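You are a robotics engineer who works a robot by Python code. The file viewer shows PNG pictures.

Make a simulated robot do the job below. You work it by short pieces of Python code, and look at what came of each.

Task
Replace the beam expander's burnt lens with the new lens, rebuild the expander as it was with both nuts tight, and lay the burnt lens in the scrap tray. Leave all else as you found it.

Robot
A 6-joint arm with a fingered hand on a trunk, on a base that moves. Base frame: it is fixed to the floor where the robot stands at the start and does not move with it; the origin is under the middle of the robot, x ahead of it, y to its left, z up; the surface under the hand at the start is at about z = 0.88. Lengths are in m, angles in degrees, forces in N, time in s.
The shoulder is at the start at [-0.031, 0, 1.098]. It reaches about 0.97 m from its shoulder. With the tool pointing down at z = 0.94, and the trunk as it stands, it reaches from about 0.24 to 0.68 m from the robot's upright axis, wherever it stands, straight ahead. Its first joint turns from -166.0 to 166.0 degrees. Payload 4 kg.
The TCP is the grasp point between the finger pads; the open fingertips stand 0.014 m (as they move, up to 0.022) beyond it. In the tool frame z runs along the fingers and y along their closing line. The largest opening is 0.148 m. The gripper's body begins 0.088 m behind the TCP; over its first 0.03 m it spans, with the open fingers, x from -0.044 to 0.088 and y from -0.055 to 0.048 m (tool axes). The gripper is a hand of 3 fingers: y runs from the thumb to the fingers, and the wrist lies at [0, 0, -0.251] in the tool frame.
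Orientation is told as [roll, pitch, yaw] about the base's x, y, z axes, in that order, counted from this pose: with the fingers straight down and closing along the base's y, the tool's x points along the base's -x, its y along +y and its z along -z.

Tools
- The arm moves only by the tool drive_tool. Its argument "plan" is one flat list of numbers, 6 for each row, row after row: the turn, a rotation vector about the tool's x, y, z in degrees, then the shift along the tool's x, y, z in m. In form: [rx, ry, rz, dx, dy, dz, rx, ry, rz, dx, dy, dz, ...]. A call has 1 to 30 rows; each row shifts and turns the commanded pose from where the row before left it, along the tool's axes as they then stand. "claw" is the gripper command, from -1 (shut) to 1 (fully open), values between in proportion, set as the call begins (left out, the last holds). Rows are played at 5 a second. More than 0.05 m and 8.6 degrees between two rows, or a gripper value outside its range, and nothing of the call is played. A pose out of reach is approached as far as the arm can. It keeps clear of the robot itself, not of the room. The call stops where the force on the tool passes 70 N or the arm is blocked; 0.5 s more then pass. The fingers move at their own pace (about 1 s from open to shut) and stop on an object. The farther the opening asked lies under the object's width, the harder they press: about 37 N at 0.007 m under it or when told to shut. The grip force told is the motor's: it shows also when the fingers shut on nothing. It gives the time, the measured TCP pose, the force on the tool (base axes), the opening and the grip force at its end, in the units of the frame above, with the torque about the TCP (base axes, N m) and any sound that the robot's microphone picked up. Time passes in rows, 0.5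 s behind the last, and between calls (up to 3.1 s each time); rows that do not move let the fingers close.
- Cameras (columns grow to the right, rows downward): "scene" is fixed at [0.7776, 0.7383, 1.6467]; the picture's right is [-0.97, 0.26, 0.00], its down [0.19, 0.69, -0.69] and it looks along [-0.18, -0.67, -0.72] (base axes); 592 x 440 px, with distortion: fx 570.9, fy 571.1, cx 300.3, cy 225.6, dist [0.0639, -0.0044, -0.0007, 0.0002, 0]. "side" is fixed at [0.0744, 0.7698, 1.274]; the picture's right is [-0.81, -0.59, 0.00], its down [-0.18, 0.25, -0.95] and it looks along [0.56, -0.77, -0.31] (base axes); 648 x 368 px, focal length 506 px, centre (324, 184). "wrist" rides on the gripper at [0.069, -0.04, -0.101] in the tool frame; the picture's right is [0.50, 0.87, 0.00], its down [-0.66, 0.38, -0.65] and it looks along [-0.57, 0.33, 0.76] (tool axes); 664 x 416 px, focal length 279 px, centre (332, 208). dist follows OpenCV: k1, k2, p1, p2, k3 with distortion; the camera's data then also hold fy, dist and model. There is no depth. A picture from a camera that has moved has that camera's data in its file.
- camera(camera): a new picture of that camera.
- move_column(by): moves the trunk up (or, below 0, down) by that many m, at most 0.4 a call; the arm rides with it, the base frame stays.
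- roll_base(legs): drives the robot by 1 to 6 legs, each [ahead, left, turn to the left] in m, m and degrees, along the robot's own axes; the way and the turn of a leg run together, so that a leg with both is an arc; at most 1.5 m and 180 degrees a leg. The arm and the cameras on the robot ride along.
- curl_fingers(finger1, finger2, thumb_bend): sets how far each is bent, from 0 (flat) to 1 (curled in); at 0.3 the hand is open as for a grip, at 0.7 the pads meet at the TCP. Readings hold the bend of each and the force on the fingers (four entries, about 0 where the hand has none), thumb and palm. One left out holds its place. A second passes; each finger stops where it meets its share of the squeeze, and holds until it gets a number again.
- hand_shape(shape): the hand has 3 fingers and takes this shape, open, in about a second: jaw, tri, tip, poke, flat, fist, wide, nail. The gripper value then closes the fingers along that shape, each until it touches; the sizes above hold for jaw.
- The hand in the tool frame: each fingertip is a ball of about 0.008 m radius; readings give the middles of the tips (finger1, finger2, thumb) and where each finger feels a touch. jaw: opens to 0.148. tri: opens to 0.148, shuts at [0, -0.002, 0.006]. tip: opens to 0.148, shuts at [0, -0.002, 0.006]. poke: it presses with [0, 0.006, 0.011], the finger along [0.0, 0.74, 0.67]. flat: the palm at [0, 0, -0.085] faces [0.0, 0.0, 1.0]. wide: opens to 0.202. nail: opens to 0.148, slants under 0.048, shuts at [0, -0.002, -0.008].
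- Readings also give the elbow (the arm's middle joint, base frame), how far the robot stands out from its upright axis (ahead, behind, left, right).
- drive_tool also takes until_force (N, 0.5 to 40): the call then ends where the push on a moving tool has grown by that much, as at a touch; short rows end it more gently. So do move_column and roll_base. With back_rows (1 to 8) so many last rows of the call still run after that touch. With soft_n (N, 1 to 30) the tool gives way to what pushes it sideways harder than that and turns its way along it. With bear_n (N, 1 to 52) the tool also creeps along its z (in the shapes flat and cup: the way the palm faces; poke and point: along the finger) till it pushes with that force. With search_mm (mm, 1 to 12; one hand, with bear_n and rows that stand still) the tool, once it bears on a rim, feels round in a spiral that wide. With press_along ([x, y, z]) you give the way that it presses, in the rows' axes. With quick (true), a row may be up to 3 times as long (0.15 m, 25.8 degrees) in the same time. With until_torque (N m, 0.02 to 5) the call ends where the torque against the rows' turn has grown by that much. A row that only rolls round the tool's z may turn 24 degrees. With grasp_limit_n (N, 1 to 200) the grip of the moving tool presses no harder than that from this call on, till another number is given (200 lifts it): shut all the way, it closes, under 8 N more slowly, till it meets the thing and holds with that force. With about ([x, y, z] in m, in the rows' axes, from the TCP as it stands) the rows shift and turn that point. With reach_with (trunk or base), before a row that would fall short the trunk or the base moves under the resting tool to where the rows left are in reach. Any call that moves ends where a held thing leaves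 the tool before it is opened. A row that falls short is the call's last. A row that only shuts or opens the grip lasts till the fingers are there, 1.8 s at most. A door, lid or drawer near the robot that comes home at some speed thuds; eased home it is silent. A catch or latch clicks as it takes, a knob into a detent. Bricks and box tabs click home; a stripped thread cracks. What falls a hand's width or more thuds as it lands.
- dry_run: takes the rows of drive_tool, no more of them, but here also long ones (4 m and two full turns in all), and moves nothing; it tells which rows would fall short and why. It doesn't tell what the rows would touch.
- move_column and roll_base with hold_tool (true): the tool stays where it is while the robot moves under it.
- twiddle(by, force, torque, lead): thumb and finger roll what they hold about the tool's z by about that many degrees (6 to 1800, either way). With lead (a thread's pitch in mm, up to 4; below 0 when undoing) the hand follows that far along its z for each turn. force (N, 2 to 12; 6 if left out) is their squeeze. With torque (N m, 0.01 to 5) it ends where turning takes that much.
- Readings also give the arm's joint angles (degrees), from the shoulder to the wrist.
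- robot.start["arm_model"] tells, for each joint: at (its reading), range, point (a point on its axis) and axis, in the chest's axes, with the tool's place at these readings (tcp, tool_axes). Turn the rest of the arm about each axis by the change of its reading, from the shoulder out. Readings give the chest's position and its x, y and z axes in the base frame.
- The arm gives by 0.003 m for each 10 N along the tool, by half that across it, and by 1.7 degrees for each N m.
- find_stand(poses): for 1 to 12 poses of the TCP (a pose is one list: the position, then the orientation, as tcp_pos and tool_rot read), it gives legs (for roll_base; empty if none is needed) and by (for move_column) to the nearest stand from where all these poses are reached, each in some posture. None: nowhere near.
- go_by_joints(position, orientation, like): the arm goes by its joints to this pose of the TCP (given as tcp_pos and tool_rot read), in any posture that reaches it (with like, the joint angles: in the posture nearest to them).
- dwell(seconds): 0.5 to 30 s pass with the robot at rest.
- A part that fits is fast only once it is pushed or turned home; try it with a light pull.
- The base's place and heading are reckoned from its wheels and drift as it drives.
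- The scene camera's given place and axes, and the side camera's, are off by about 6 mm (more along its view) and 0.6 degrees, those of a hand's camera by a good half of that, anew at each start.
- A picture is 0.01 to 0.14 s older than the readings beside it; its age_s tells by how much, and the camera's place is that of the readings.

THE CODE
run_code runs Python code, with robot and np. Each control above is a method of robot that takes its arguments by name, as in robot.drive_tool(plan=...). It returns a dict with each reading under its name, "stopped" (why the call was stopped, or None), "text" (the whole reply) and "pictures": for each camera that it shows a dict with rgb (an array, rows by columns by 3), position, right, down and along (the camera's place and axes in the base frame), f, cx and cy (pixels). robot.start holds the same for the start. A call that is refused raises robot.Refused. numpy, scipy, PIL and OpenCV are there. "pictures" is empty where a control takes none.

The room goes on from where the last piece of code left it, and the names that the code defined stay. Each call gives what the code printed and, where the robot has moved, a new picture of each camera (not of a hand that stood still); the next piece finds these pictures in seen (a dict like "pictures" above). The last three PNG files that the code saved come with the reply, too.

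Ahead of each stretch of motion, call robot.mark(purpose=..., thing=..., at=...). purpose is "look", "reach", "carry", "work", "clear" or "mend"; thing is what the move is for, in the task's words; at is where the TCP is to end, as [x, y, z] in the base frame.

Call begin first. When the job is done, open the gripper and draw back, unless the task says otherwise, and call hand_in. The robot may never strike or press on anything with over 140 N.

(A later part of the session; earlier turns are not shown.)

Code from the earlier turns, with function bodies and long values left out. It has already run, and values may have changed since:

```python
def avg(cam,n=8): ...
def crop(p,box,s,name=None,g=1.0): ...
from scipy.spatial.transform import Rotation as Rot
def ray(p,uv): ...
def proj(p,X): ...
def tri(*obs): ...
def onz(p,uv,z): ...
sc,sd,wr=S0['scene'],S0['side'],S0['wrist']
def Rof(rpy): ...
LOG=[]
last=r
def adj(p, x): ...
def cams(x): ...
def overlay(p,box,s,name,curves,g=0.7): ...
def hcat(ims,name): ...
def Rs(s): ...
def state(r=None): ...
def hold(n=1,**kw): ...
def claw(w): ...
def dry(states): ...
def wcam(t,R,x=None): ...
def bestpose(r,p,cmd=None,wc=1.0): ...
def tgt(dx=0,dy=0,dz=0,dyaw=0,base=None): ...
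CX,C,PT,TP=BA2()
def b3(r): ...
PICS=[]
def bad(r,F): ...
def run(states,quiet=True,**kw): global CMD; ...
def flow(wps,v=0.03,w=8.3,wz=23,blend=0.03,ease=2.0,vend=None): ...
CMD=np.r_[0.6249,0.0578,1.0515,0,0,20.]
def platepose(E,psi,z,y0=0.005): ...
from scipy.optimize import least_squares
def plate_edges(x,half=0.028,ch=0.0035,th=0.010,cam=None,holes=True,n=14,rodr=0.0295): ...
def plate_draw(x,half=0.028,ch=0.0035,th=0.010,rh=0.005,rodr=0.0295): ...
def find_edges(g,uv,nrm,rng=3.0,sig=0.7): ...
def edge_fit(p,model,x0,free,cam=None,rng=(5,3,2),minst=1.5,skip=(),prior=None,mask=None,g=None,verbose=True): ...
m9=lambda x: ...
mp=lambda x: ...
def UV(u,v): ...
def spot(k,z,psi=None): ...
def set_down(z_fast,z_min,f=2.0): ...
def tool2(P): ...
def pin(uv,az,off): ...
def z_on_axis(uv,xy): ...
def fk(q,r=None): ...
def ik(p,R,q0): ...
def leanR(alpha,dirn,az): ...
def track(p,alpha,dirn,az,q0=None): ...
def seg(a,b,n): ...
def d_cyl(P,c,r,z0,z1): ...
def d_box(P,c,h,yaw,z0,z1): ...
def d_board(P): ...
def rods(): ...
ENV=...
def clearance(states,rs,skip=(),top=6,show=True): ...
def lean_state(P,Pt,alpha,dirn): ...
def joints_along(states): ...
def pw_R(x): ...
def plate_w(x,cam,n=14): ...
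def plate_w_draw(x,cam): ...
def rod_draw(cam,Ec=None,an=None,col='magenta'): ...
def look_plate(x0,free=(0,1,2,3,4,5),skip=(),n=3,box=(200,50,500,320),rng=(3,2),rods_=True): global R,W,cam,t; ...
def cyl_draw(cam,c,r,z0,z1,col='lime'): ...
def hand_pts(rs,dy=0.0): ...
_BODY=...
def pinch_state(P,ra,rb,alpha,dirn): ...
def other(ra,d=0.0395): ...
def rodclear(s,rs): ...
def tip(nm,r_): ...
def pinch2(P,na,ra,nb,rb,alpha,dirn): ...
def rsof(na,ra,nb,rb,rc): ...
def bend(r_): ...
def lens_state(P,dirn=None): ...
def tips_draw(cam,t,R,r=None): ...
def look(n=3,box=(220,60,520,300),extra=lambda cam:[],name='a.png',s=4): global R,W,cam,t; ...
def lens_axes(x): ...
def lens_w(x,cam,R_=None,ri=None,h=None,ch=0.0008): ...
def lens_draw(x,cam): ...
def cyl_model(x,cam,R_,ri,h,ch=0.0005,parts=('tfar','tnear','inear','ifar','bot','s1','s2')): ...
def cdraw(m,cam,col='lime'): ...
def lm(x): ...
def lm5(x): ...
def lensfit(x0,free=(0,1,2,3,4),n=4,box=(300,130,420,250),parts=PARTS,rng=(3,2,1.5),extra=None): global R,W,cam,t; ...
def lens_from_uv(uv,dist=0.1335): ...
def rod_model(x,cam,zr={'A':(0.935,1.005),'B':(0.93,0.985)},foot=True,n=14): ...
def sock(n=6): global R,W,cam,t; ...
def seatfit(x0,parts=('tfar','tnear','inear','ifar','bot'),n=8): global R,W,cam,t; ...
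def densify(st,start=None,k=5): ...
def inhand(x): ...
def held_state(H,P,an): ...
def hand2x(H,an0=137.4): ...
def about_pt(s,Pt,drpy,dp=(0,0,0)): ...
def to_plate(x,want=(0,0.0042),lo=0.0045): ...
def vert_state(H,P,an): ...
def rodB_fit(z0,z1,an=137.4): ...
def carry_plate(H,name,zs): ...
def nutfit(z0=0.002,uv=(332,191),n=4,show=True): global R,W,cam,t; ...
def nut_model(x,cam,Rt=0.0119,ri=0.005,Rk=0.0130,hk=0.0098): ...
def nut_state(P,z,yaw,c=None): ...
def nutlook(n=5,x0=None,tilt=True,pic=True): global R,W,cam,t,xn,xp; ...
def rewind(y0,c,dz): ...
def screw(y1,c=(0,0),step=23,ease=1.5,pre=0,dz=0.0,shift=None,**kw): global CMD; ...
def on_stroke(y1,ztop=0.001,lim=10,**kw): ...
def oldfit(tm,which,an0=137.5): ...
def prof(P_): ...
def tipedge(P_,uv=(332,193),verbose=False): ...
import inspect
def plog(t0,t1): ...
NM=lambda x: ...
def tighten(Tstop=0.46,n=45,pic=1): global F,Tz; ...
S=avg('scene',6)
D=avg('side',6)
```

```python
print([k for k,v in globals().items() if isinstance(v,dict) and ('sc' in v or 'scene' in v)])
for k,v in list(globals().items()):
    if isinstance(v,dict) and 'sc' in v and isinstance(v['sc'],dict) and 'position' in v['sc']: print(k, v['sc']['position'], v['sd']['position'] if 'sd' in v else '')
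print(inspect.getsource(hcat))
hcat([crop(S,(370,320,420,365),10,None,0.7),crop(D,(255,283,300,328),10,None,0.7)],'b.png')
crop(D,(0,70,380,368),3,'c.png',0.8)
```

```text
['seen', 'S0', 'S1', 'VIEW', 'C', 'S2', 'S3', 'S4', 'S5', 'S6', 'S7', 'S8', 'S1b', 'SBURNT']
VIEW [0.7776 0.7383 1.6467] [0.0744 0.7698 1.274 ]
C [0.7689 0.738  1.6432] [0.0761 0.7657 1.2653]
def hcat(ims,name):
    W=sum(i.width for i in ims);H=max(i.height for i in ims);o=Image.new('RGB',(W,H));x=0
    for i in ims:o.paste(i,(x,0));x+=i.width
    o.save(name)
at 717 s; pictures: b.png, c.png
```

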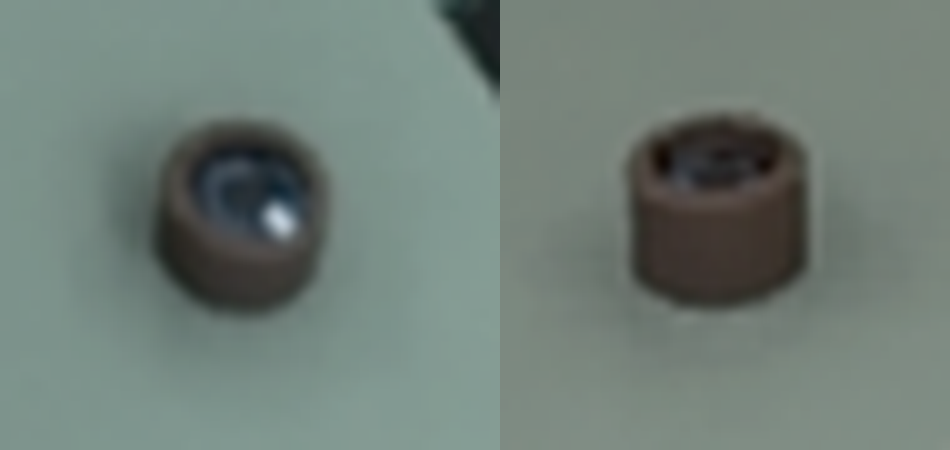

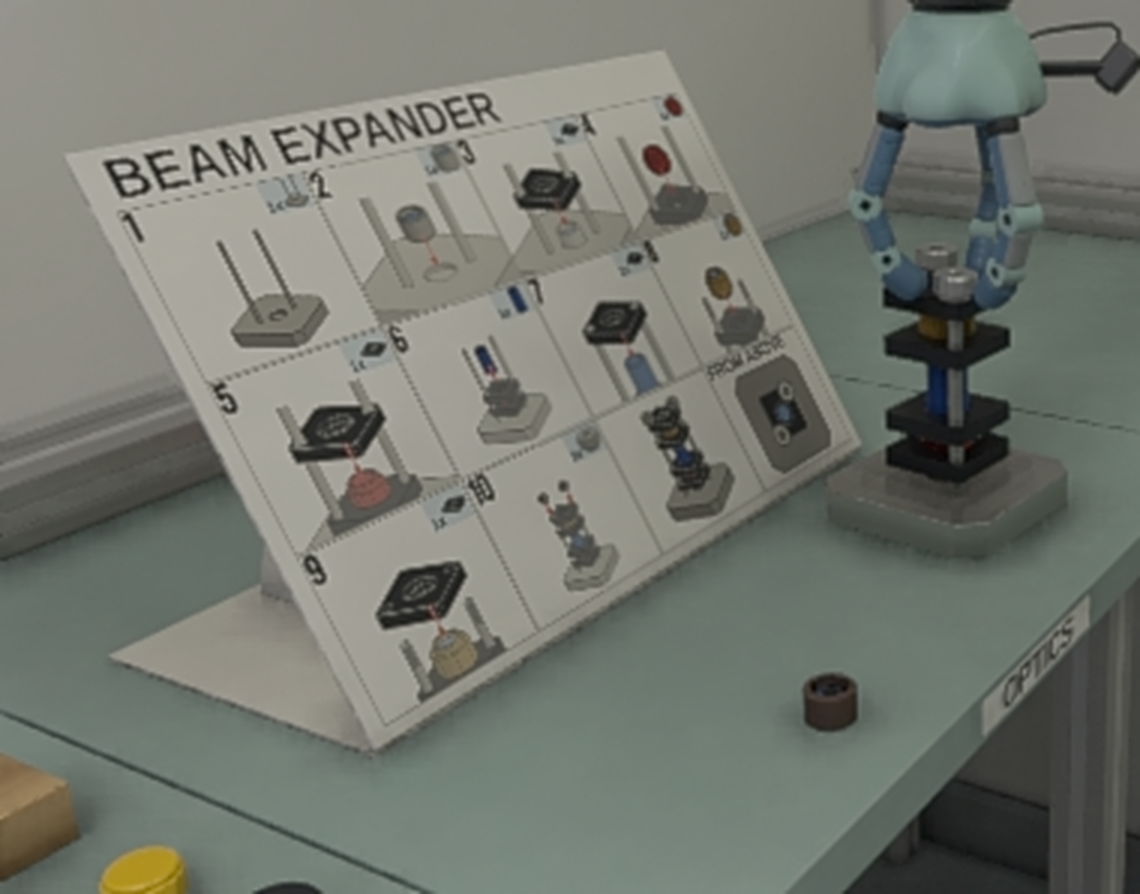

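```python
SC,SD=C['sc'],C['sd']
top1,e1=tri((SC,(50+255/4,140+62/4)),(SD,(665/3,70+50/3))); top2,e2=tri((SC,(50+603/4,140+1082/4)),(SD,(66/3,70+155/3)))
print('board top',top1,e1,top2,e2)
L,e=tri((SC,(370+24.6,320+19.0)),(SD,(255+21.8,283+16.0))); print('lens top',L,e, onz(SC,(394.6,339.0),0.896), onz(SD,(276.8,299.0),0.896))
rim=[(86,838),(296,772),(346,1010),(128,1083)]
for z in (0.897,0.902,0.907):
    Q=np.array([onz(SC,(50+u/4,140+v/4),z) for u,v in rim]); print(z,Q[:,:2].round(3).tolist(),Q.mean(0).round(3),np.linalg.norm(Q-np.roll(Q,1,0),axis=1).round(3))
print('bottom near',onz(SC,(50+146/4,140+1106/4),0.881),onz(SC,(50+355/4,140+1033/4),0.881))
print('foot', onz(SC,(50+303/4,140+574/4),0.883), onz(SC,(50+485/4,140+1200/4),0.883))
print({k:(v[0].min(0).round(3),v[0].max(0).round(3),np.max(v[1])) for k,v in _BODY.items()})
print(fk(last['joint angles'])[2].round(3))
```

```text
board top [0.8548 0.0583 1.1446] [0.0006, 0.0006] [0.7942 0.468  1.1426] [0.0003, 0.0003]
lens top [0.5038 0.299  0.8962] [0.0, 0.0] [0.5037 0.2988 0.896 ] [0.5041 0.2988 0.896 ]
0.897 [[0.979, 0.184], [0.902, 0.176], [0.89, 0.283], [0.964, 0.29]] [0.934 0.233 0.897] [0.107 0.077 0.108 0.074]
0.902 [[0.977, 0.188], [0.901, 0.18], [0.889, 0.286], [0.962, 0.293]] [0.932 0.237 0.902] [0.106 0.077 0.107 0.073]
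0.907 [[0.976, 0.192], [0.9, 0.184], [0.888, 0.289], [0.961, 0.296]] [0.931 0.24  0.907] [0.105 0.076 0.106 0.073]
bottom near [0.9617 0.2908 0.881 ] [0.8902 0.2833 0.881 ]
foot [0.8964 0.0646 0.883 ] [0.8516 0.3586 0.883 ]
{'palm': (array([-0.044, -0.048, -0.136]), array([ 0.044,  0.048, -0.085]), np.float64(0.0)), 'cam': (array([ 0.035, -0.044, -0.108]), array([ 0.076, -0.02 , -0.108]), np.float64(0.021)), 'wrist': (array([ 0.   ,  0.   , -0.251]), array([ 0.  ,  0.  , -0.15]), np.float64(0.055))}
[[0.106 0.09  0.933]
 [0.131 0.093 1.099]
 [0.161 0.096 1.207]
 [0.268 0.101 1.449]
 [0.381 0.1   1.421]
 [0.579 0.095 1.294]
 [0.579 0.095 1.224]]
at 717 s; pictures: none, as the robot has not moved
```

```python
pts=fk(last['joint angles'])[2]; wc=pts[5]; ax=pts[4]-pts[5]; ax/=np.linalg.norm(ax)
def ring(c,n,r):
    a=np.cross(n,[0,1,0.01]); a/=np.linalg.norm(a); b=np.cross(n,a); th=np.linspace(0,2*np.pi,40); return c+r*(np.outer(np.cos(th),a)+np.outer(np.sin(th),b))
cur=[(SC,np.array([wc,wc+ax*0.3]),'red')]+[(SC,ring(wc+ax*d,ax,0.045),'yellow') for d in (0.06,0.10,0.14)]+[(SC,ring(wc,np.array([0.15,-0.98,0.02]),0.045),'cyan')]
overlay(S,(250,0,450,170),5,'a.png',cur,0.8)
overlay(S,(380,0,592,440),2.5,'b.png',[],0.7)
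overlay(D,(330,0,648,368),3,'c.png',[],0.7)
```

```text
at 717 s; pictures: a.png, b.png, c.png
```

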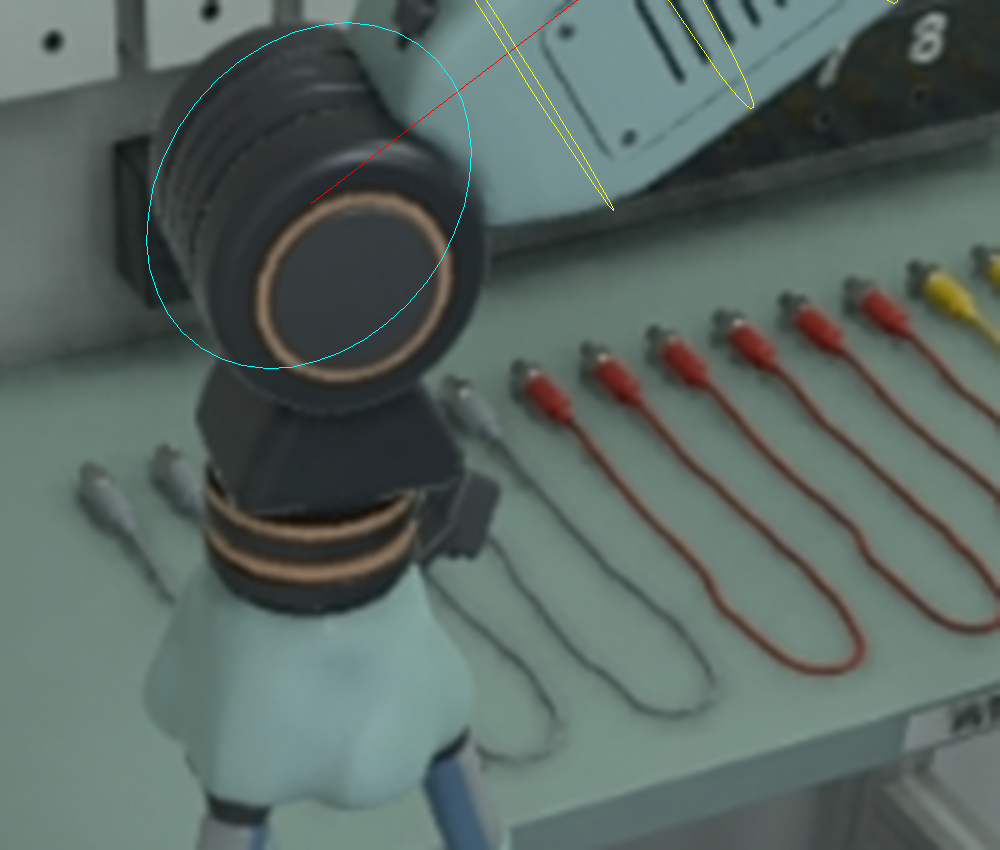

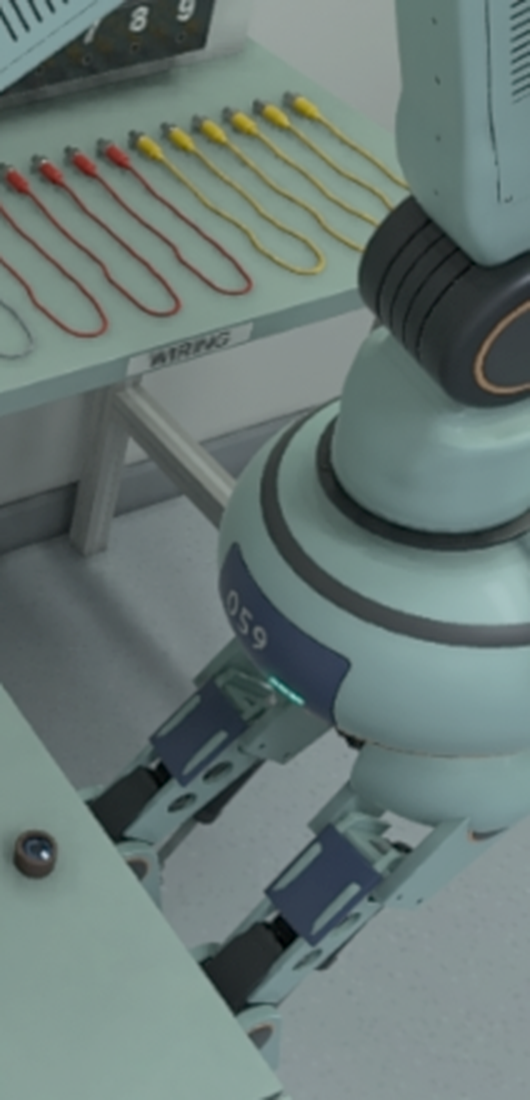

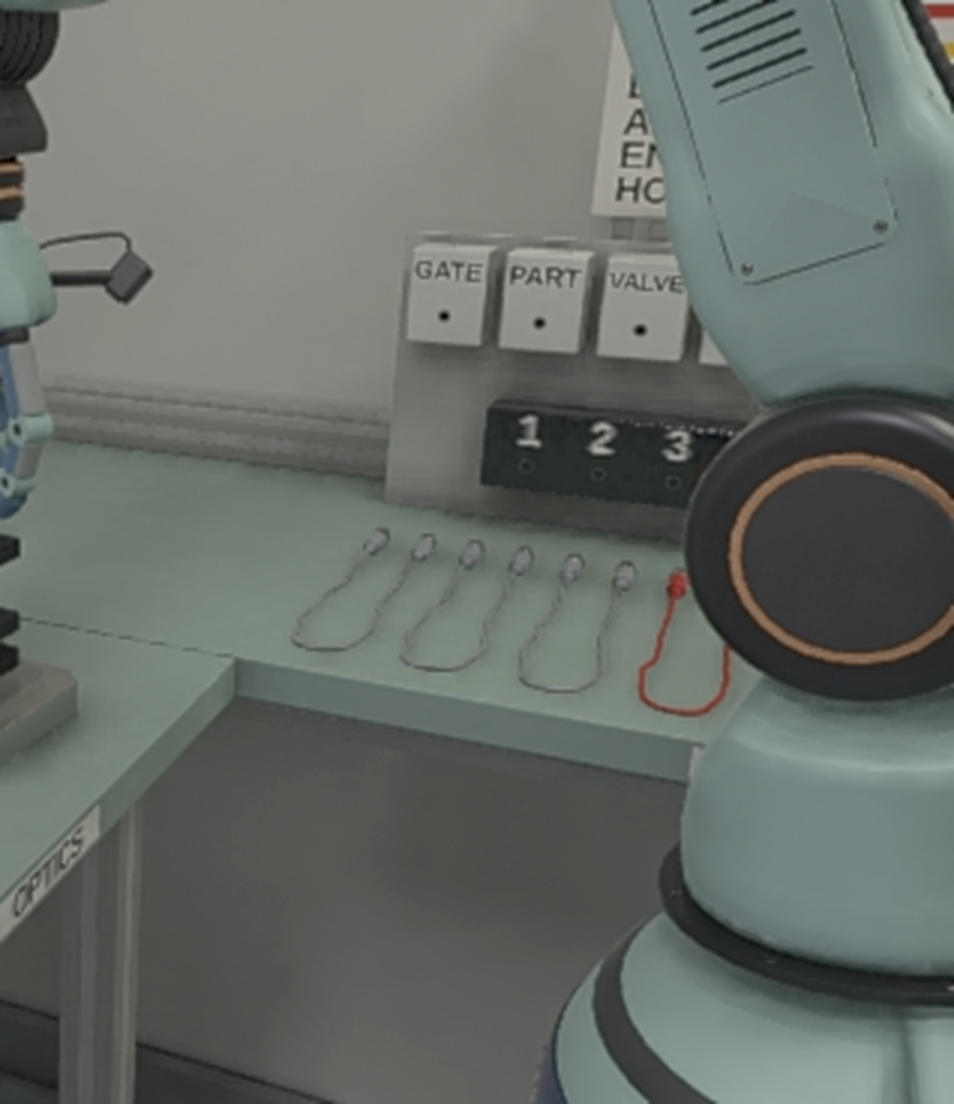

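```python
TC=np.array([0.9335,0.2345]); ta=np.radians(7.0); tu=np.array([np.cos(ta),np.sin(ta)]); tv=np.array([-np.sin(ta),np.cos(ta)])
def d_tray(P,hx=0.0375,hy=0.0535,wt=0.0035,zr=0.900):
    q=P[:,:2]-TC; a=np.abs(q@tu); b=np.abs(q@tv); dz=np.maximum(P[:,2]-zr,0)
    ins=np.minimum(hx-wt-a,hy-wt-b); out=np.hypot(np.maximum(a-hx,0),np.maximum(b-hy,0)); dh=np.where(ins>0,ins,out)
    return np.hypot(dh,dz)
for yaw in (-83,-98,-113,-128,-143):
    for rt in (0.019,0.022):
        H=hand_pts([rt]*3); best=[]
        for off in np.arange(-0.012,0.0121,0.002):
            s=np.r_[TC+tu*off,0.9015,0,0,yaw]
            best.append(min((d_tray(s[:3]+P@Rs(s).T)-rad).min() for P,rad in (H[k] for k in ('f1','f2','th'))))
        i=int(np.argmax(best)); print(yaw,rt,'best off %.0f clr %.1f'%(-12+2*i,best[i]*1000),'centre %.1f'%(best[6]*1000))
print('rail',onz(SC,(12,250),0.881),onz(SC,(32,438),0.881))
def virt(bx,by,dz):
    v=dict(last); v['chest position']=list(np.array(last['chest position'])+[bx-0.1627,by-0.097,dz]); return v
def ikv(p,R_,q0,v):
    idx=[0,1,3,4,5,6]
    def res(x):
        q=np.zeros(7); q[idx]=x; a,b,_=fk(q,v); return np.r_[(a-p)*1000,np.degrees(Rot.from_matrix(b.T@R_).as_rotvec())*3]
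    s=least_squares(res,np.array(q0,float)[idx]); q=np.zeros(7); q[idx]=s.x; return q,np.linalg.norm(s.fun)
e0=np.array([0.8548,0.0583,1.1446]); e1=np.array([0.7942,0.468,1.1426]); EDGE=seg(e0,e1,200)
def arm_clear(q,v):
    P=fk(q,v)[2]; ax=(P[4]-P[5])/np.linalg.norm(P[4]-P[5]); FA=seg(P[5],P[5]+ax*0.33,60)
    return np.linalg.norm(FA[:,None]-EDGE[None],axis=2).min()-0.045, np.degrees(np.arcsin(ax[2]))
for bx,by in ((0.30,0.16),(0.335,0.165),(0.36,0.17)):
    for dz in (0,0.06):
        for lean in (0,6,10):
            v=virt(bx,by,dz); Rl=Rot.from_rotvec(np.r_[tv,0]*np.radians(lean)).as_matrix()@Rof([0,0,-113])
            q,e=ikv(np.r_[TC,0.9015],Rl,[5,40,0,60,0,70,20],v); c,sl=arm_clear(q,v)
            print(bx,dz,lean,q.round(0),'err %.1f'%e,'clear %.0f mm slope %.0f'%(c*1000,sl))
```

```text
-83 0.019 best off 6 clr 8.4 centre 3.2
-83 0.022 best off 6 clr 5.9 centre 0.6
-98 0.019 best off 4 clr 5.8 centre 3.9
-98 0.022 best off 4 clr 3.9 centre 1.4
-113 0.019 best off 0 clr 6.0 centre 6.0
-113 0.022 best off 0 clr 3.8 centre 3.8
-128 0.019 best off -4 clr 5.8 centre 3.9
-128 0.022 best off -4 clr 3.9 centre 1.4
-143 0.019 best off -6 clr 8.4 centre 3.2
-143 0.022 best off -6 clr 5.9 centre 0.6
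rail [ 1.0853 -0.0706  0.881 ] [1.0319 0.3018 0.881 ]
0.3 0 0 [ 2. 50.  0. 56.  0. 65. 30.] err 0.0 clear 6 mm slope 25
0.3 0 6 [ 2. 56.  0. 43.  0. 78. 30.] err 0.0 clear 2 mm slope 18
0.3 0 10 [ 2. 62.  0. 31.  0. 88. 30.] err 0.0 clear -10 mm slope 12
0.3 0.06 0 [ 2. 54.  0. 57.  0. 60. 30.] err 0.0 clear 14 mm slope 30
0.3 0.06 6 [ 2. 61.  0. 44.  0. 72. 30.] err 0.0 clear 14 mm slope 24
0.3 0.06 10 [ 2. 67.  0. 32.  0. 82. 30.] err 0.0 clear 4 mm slope 18
0.335 0 0 [ 2. 43.  0. 69.  0. 59. 29.] err 0.0 clear 16 mm slope 31
0.335 0 6 [ 2. 48.  0. 60.  0. 69. 29.] err 0.0 clear 20 mm slope 27
0.335 0 10 [ 2. 52.  0. 53.  0. 77. 30.] err 0.0 clear 17 mm slope 23
0.335 0.06 0 [ 2. 48.  0. 70.  0. 53. 29.] err 0.0 clear 24 mm slope 37
0.335 0.06 6 [ 2. 53.  0. 61.  0. 64. 29.] err 0.0 clear 30 mm slope 32
0.335 0.06 10 [ 2. 56.  0. 53.  0. 71. 30.] err 0.0 clear 30 mm slope 29
0.36 0 0 [ 2. 39.  0. 77.  0. 55. 29.] err 0.0 clear 22 mm slope 35
0.36 0 6 [ 2. 43.  0. 69.  0. 65. 29.] err 0.0 clear 28 mm slope 31
0.36 0 10 [ 2. 47.  0. 63.  0. 72. 29.] err 0.0 clear 29 mm slope 28
0.36 0.06 0 [ 2. 45.  0. 78.  0. 49. 29.] err 0.0 clear 30 mm slope 41
0.36 0.06 6 [ 2. 49.  0. 70.  0. 59. 29.] err 0.0 clear 39 mm slope 37
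0.36 0.06 10 [ 2. 52.  0. 64.  0. 66. 29.] err 0.0 clear 41 mm slope 34
at 717 s; pictures: none, as the robot has not moved
```

```python
print(robot.start.get('stands out'), [ (e['time'],e['stands out']) for e in LOG[::60] if 'stands out' in e])
LB=np.array([0.5037,0.3002]); yL=-83.
sL=np.r_[LB,0.935,0,0,yL]
s0=CMD.copy()
w1=tgt(dx=0.001,dy=0.001,dz=0.042,dyaw=-8)
w2=np.r_[0.535,0.215,1.075,0,0,-45]
w3=np.r_[LB,1.00,0,0,-76]
st=flow([w1,w2,w3,sL],v=0.032,blend=[0.015,0.06,0.05])
print(len(st)); print(np.array(st).round(3))
print({k:(lambda P:float(v(P)[0]))(np.array([[0.5833,0.097,1.06]])) for k,v in ENV.items()})
clearance(densify(st),[0.027]*3,skip=('nutA',))
dry(st); Q=joints_along(st)
```

```text
[0.413, 0.293, 0.343, 0.26] [(6.3, [0.505, 0.293, 0.343, 0.26]), (92.8, [0.475, 0.293, 0.343, 0.26]), (179.0, [0.469, 0.292, 0.343, 0.26]), (307.4, [0.504, 0.293, 0.343, 0.26]), (457.4, [0.528, 0.293, 0.531, 0.26]), (659.8, [0.513, 0.292, 0.343, 0.26]), (711.7, [0.471, 0.293, 0.343, 0.26])]
15
[[  0.579   0.096   1.055   0.      0.     11.241]
 [  0.579   0.099   1.081   0.      0.      5.279]
 [  0.572   0.116   1.085   0.      0.     -2.981]
 [  0.565   0.135   1.083   0.      0.    -11.133]
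 [  0.558   0.154   1.081   0.      0.    -19.286]
 [  0.55    0.174   1.078   0.      0.    -27.56 ]
 [  0.543   0.194   1.073   0.      0.    -35.803]
 [  0.535   0.214   1.066   0.      0.    -44.014]
 [  0.528   0.235   1.054   0.      0.    -52.236]
 [  0.519   0.258   1.038   0.      0.    -60.5  ]
 [  0.511   0.28    1.016   0.      0.    -68.681]
 [  0.505   0.296   0.99    0.      0.    -75.985]
 [  0.504   0.3     0.958   0.      0.    -80.484]
 [  0.504   0.3     0.939   0.      0.    -82.562]
 [  0.504   0.3     0.935   0.      0.    -83.   ]]
{'rodA': 0.059193626357109876, 'rodB': 0.026000000000000023, 'base': 0.15600000000000003, 'table': 0.17900000000000005, 'board': 0.18993014216058726, 'burnt': 0.26219209354379047, 'stack': 0.03200000000000003, 'nutA': 0.048496731812467164}
[('th-stack', np.float64(4.6), 0), ('f2-stack', np.float64(7.4), 0), ('f2-rodB', np.float64(11.5), 0), ('th-rodB', np.float64(17.6), 0), ('f1-stack', np.float64(17.9), 0), ('f1-rodB', np.float64(19.3), 0)]
every row is in reach
fingertips at the last pose, as now bent (base frame): [[0.515, 0.323, 0.926], [0.521, 0.276, 0.927], [0.478, 0.296, 0.928]]
min [ -22.    1.  104.   -5.   39. -102.] max [  9.  14. 118.   2.  63.  27.] step [ 3.  3.  2.  1.  5. 12.] err 0.0
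at 717 s; pictures: scene, wrist, side
```

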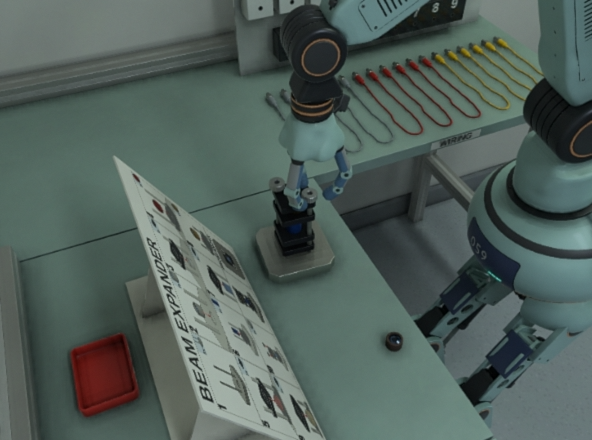

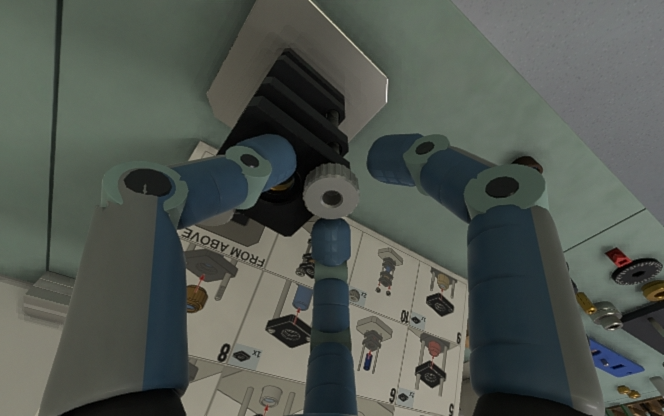

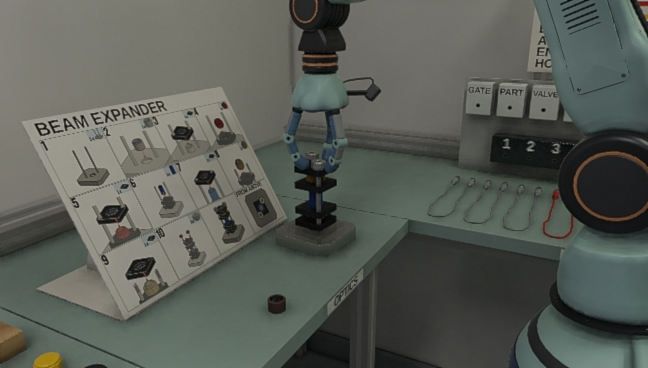

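```python
robot.mark(purpose="reach",thing="burnt lens",at=[0.5037,0.3002,0.899])
r=run(st,claw=claw(0.044)); b3(r)
W=avg('wrist',5); t,R=bestpose(last,W,CMD); cam=wcam(t,R)
LM=lambda x:cyl_model(x[:5],cam,0.0131,0.0094,0.016)
xl=edge_fit(W,LM,[0.5037,0.3002,0.8963,0,0],[0,1],cam=cam,rng=(5,3,2,1.5),minst=1.0,verbose=False); print(xl,t,CMD)
overlay(W,(240,90,420,250),5,'a.png',cdraw(LM(xl),cam,'cyan'),0.6)
```

```text
t=720.8  pos=[0.5047 0.2979 0.9334] yaw=-83.0 F=[-0.2 -0.4  0.2] Ftool=[-0.4 -0.2 -0.2] Tz=-0.01 w=0.0448 gf=0.2 ff=[0.0, 0.0, 0.0] lag=[-0. -1. -1.] tipz=[5.4 4.8 5.4] J7=26.6
[0.5046 0.3015 0.8963 0.     0.    ] [0.5047 0.2991 0.9343] [  0.5037   0.3002   0.935    0.       0.     -83.    ]
at 721 s; pictures: scene, wrist, side, a.png
```

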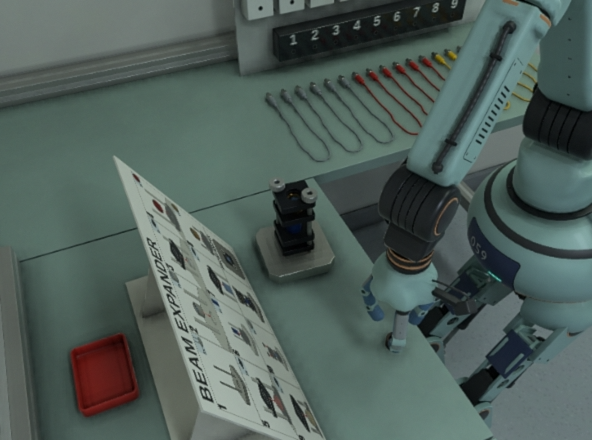

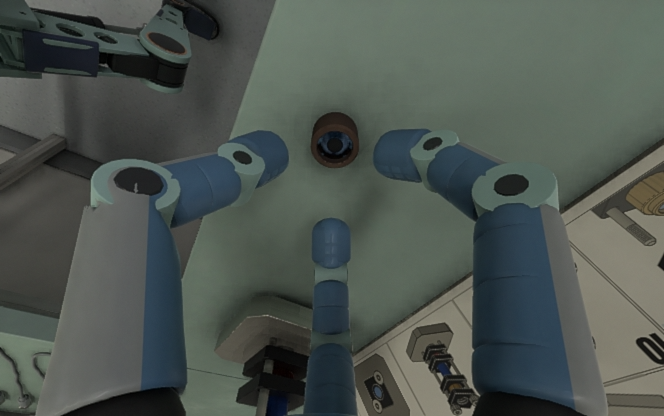

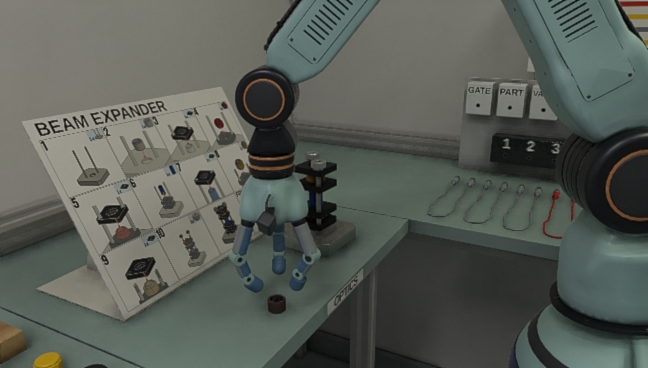

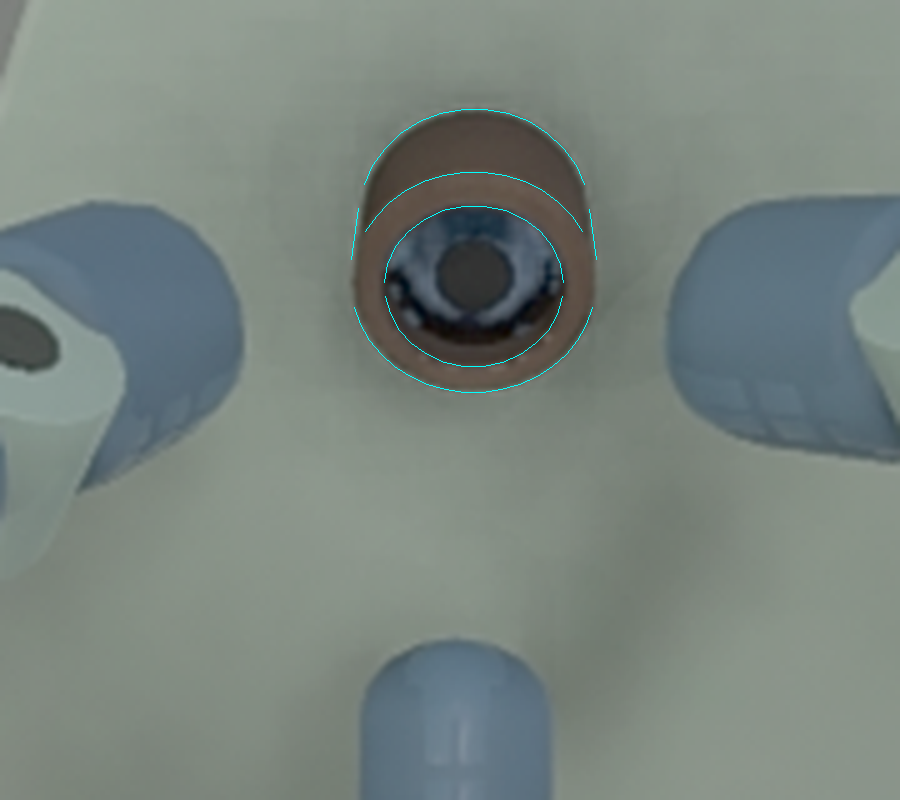

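```python
g=CMD.copy(); g[0]-=0.0008; g[1]+=0.0028; g[2]=0.8995
st=[]
for u,z in ((0.5,0.926),(0.9,0.914),(1,0.905),(1,0.901),(1,0.8995)):
    s=CMD.copy(); s[:2]+=(g[:2]-CMD[:2])*u; s[2]=z; st.append(s)
r=run(st); b3(r)
if np.linalg.norm(r['force'])<2.5:
    r=hold(3,claw=claw(0.015),grasp_limit_n=7.5); b3(r); print(r['touch'])
W=avg('wrist',5); t,R=bestpose(last,W,CMD); cam=wcam(t,R)
xl=edge_fit(W,LM,[xl[0],xl[1],0.8963,0,0],[0,1,2],cam=cam,rng=(4,3,2,1.5),minst=1.0,verbose=False); print(xl,t,(R.T@(xl[:3]-t)*1000).round(1))
overlay(W,(240,110,420,260),5,'a.png',cdraw(LM(xl),cam,'cyan'),0.6)
```

```text
t=722.1  pos=[0.5029 0.3021 0.8975] yaw=-82.9 F=[ 0.7 -0.1  0.4] Ftool=[-0.2  0.7 -0.4] Tz=0.01 w=0.0448 gf=0.0 ff=[0.0, 0.0, 0.0] lag=[-0. -1. -1.] tipz=[5.4 4.8 5.4] J7=27.6
t=723.3  pos=[0.5029 0.302  0.8975] yaw=-82.9 F=[-0.1  0.  -0. ] Ftool=[ 0.  -0.1  0. ] Tz=-0.02 w=0.0253 gf=7.9 ff=[5.5, 5.4, 5.2] lag=[ 1. -0. -1.] tipz=[4.4 4.1 4.6] J7=27.6
[[0.0107, 0.0065, 0.0044], [-0.0113, 0.0065, 0.0047], [-0.0003, -0.014, 0.0048]]
[0.504  0.3006 0.897  0.     0.    ] [0.5032 0.3022 0.8984] [-1.7  0.6  1.5]
at 723 s; pictures: scene, wrist, side, a.png
```

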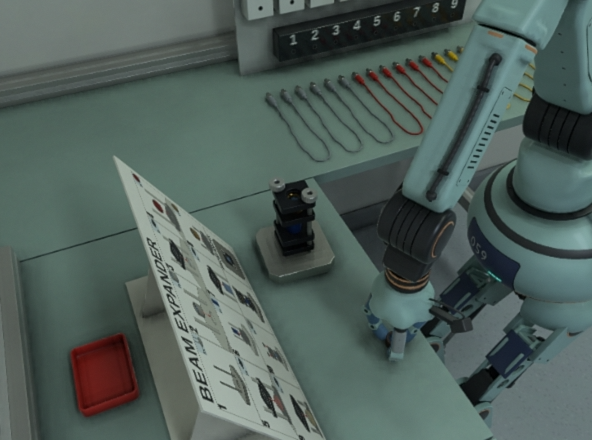

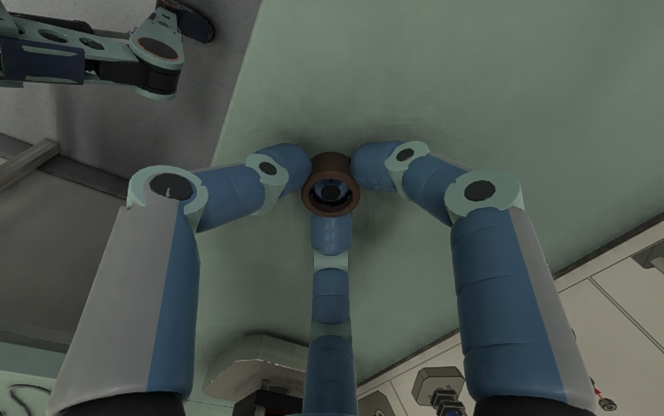

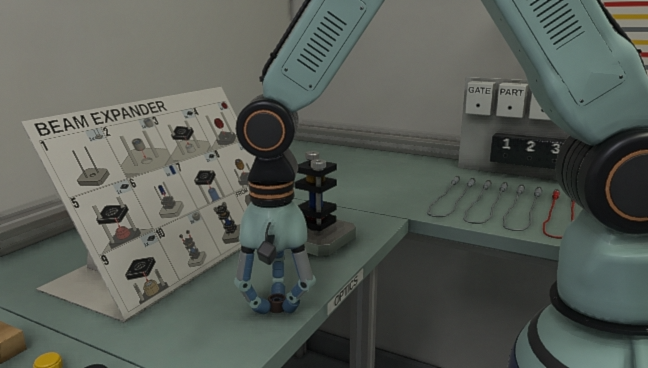

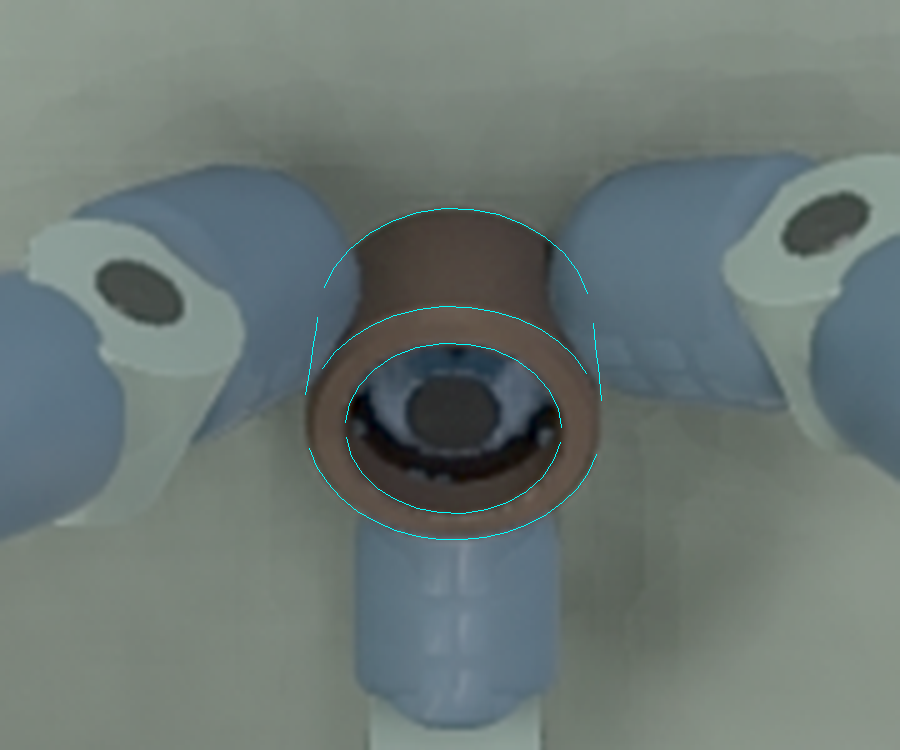

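```python
cands={}
for k,v in list(globals().items()):
    if isinstance(v,dict):
        if 'rgb' in v and 'position' in v and v['rgb'].shape[1]==664: cands[k]=v
        elif 'wrist' in v and isinstance(v['wrist'],dict) and 'rgb' in v['wrist']: cands[k]=v['wrist']
for k,v in cands.items(): print(k,np.round(v['position'],2),np.round(np.degrees(np.arctan2(v['along'][1],v['along'][0]))),np.round(v['along'][2],2))
print([(round(a),round(b)) for a,b,_ in PICS][::6])
```

```text
seen [0.46 0.37 1.  ] -54.0 -0.75
S0 [ 0.26 -0.14  1.22] 30.0 -0.76
wr [ 0.26 -0.14  1.22] 30.0 -0.76
S1 [ 0.44 -0.    1.22] 39.0 -0.76
S2 [0.66 0.03 1.17] 140.0 -0.76
W [0.46 0.37 1.  ] -54.0 -0.75
S3 [0.68 0.07 1.16] 174.0 -0.75
W2 [0.55 0.14 1.14] -51.0 -0.76
W3 [0.67 0.1  1.14] -165.0 -0.75
W4 [0.66 0.13 1.14] -143.0 -0.76
Wa [0.52 0.14 1.14] -32.0 -0.75
Wb [0.59 0.02 1.14] 94.0 -0.76
Wd [0.54 0.17 1.14] -54.0 -0.75
We [0.62 0.16 1.14] -111.0 -0.75
S5 [0.62 0.16 1.18] -111.0 -0.75
S6 [0.52 0.11 1.17] -25.0 -0.76
W0 [0.54 0.04 1.14] 54.0 -0.76
S7 [0.56 0.17 1.18] -66.0 -0.76
W1 [0.57 0.02 1.15] 80.0 -0.76
S8 [0.57 0.02 1.16] 80.0 -0.76
P0 [0.59 0.03 1.14] 106.0 -0.76
W_ [0.6  0.03 1.15] 106.0 -0.75
Wred [0.53 0.09 1.16] -13.0 -0.76
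WL0 [0.53 0.11 1.02] -14.0 -0.73
W4s [0.52 0.09 1.13] -13.0 -0.76
Wo [0.68 0.02 1.15] 140.0 -0.76
Wo2 [0.68 0.01 1.14] 140.0 -0.76
Wo3 [0.68 0.01 1.14] 140.0 -0.76
P_ [0.69 0.01 1.14] 138.0 -0.75
[(132, 22), (137, 28), (141, 34), (144, 46), (153, 109), (162, 76), (184, 114), (204, -60), (219, 150), (222, 158), (228, 164), (239, 58), (264, 58), (286, 12), (600, 160), (669, -122), (674, -132), (677, -138), (687, 64), (691, 54), (695, 36), (700, 15), (704, 7), (708, 5), (712, 6), (714, 12)]
at 723 s; pictures: none, as the robot has not moved
```

```python
crop(cands['S3'],(0,0,664,416),2,'a.png',0.55); crop(cands['Wo'],(0,0,664,416),2,'b.png',0.55); crop(W,(0,0,332,416),3,'c.png',0.55)
```

```text
at 723 s; pictures: a.png, b.png, c.png
```

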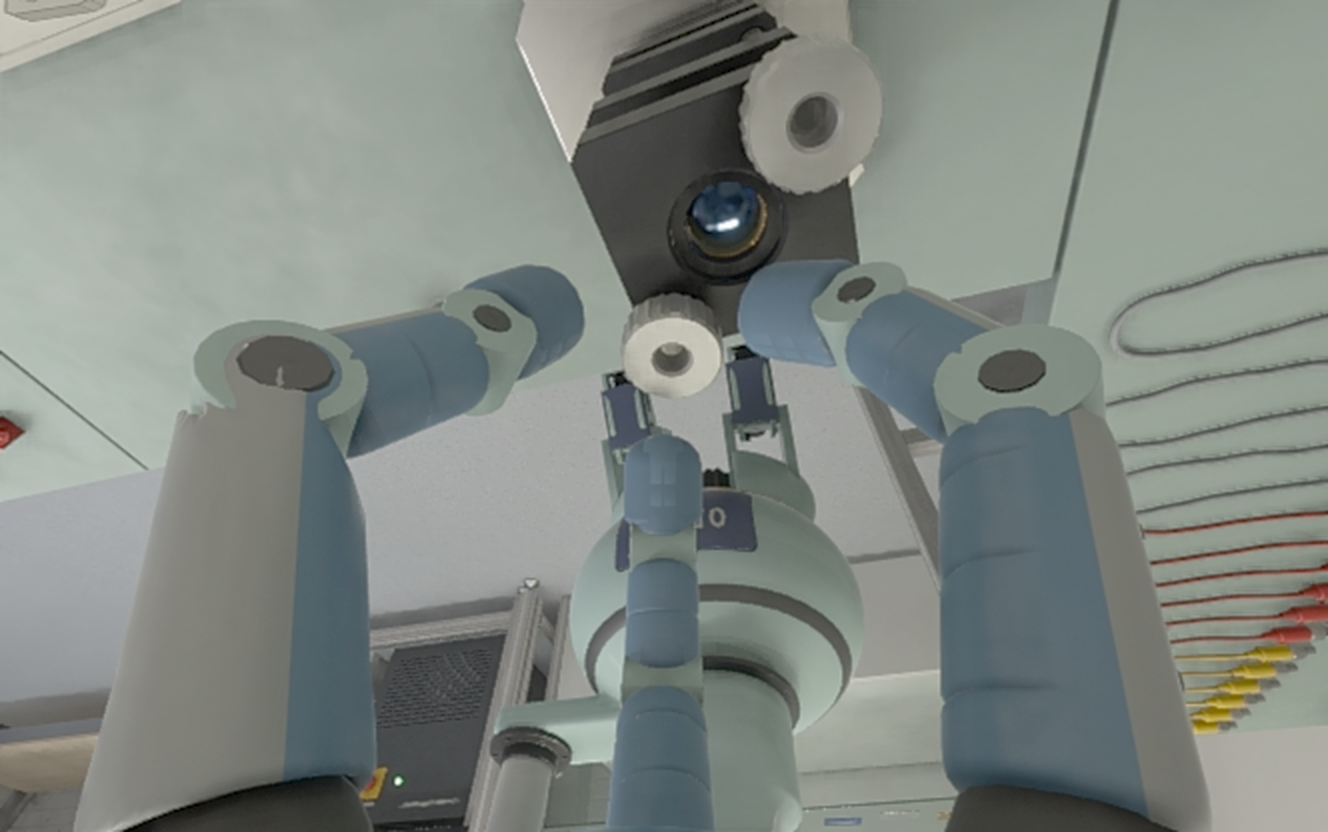

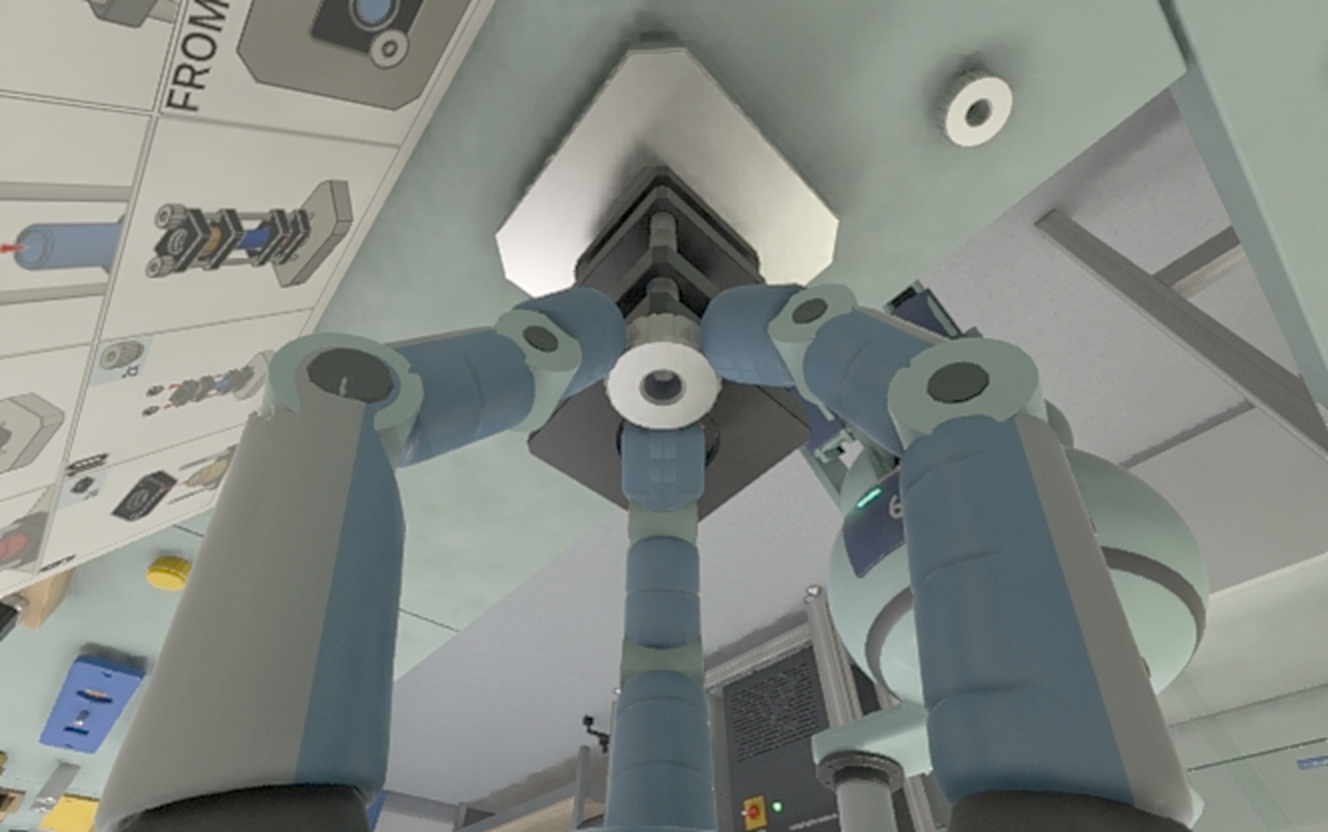

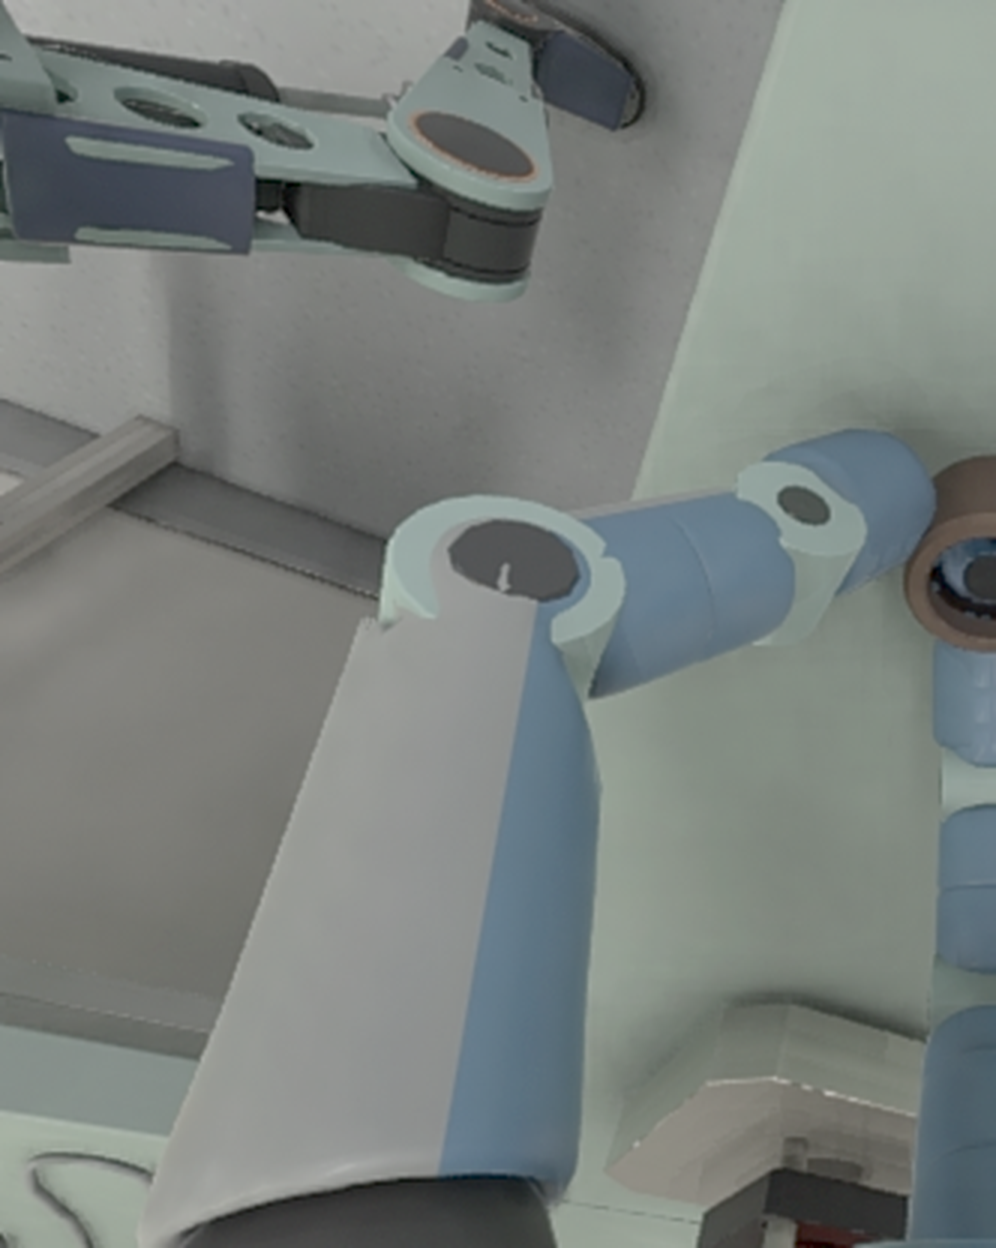

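```python
obs=[(SC,p) for p in [(467.2,216),(474,188),(496,168),(470,248),(492,276)]]+[(SD,p) for p in [(508.3,366.7),(516.7,340),(533.3,316.7)]]+[(cands['S3'],(u/2,v/2)) for u,v in [(572,610),(600,535),(862,610),(830,530),(800,735)]]
rs_=[ray(c,p) for c,p in obs]
sol=least_squares(lambda x:[np.linalg.norm(np.cross(x[:3]-o,d))/np.linalg.norm(d)-x[3] for o,d in rs_],[0.1,0.09,0.83,0.16]); print(sol.x,sol.fun.round(3))
print('gap now',(np.array([0.468,0.2])-sol.x[:2])@np.array([0.988,0.151])-sol.x[3])
sU=np.r_[0.545,0.20,1.135,0,0,-83]
st=flow([tgt(dz=0.07),sU],v=0.035,blend=[0.05]); print(np.array(st).round(3)); dry(st)
clearance(densify(st),[0.019]*3,skip=('nutA','burnt','table'))
```

```text
[0.0654 0.081  0.8077 0.1628] [ 0.002  0.008 -0.001  0.001 -0.009  0.003 -0.001 -0.006  0.007 -0.001  0.002 -0.001 -0.005]
gap now 0.252871838945182
[[  0.503   0.303   0.912   0.      0.    -83.   ]
 [  0.503   0.303   0.941   0.      0.    -83.   ]
 [  0.506   0.295   0.975   0.      0.    -83.   ]
 [  0.512   0.281   1.005   0.      0.    -83.   ]
 [  0.519   0.263   1.034   0.      0.    -83.   ]
 [  0.527   0.245   1.063   0.      0.    -83.   ]
 [  0.534   0.227   1.092   0.      0.    -83.   ]
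 [  0.541   0.21    1.12    0.      0.    -83.   ]
 [  0.545   0.2     1.135   0.      0.    -83.   ]]
every row is in reach
fingertips at the last pose, as now bent (base frame): [[0.553, 0.217, 1.128], [0.557, 0.185, 1.128], [0.527, 0.197, 1.128]]
[('f2-stack', np.float64(117.1), 36), ('f2-rodB', np.float64(117.2), 37), ('f2-base', np.float64(126.6), 0), ('f1-board', np.float64(135.2), 0), ('th-stack', np.float64(136.2), 38), ('f2-board', np.float64(136.2), 0)]
at 723 s; pictures: scene, wrist, side
```

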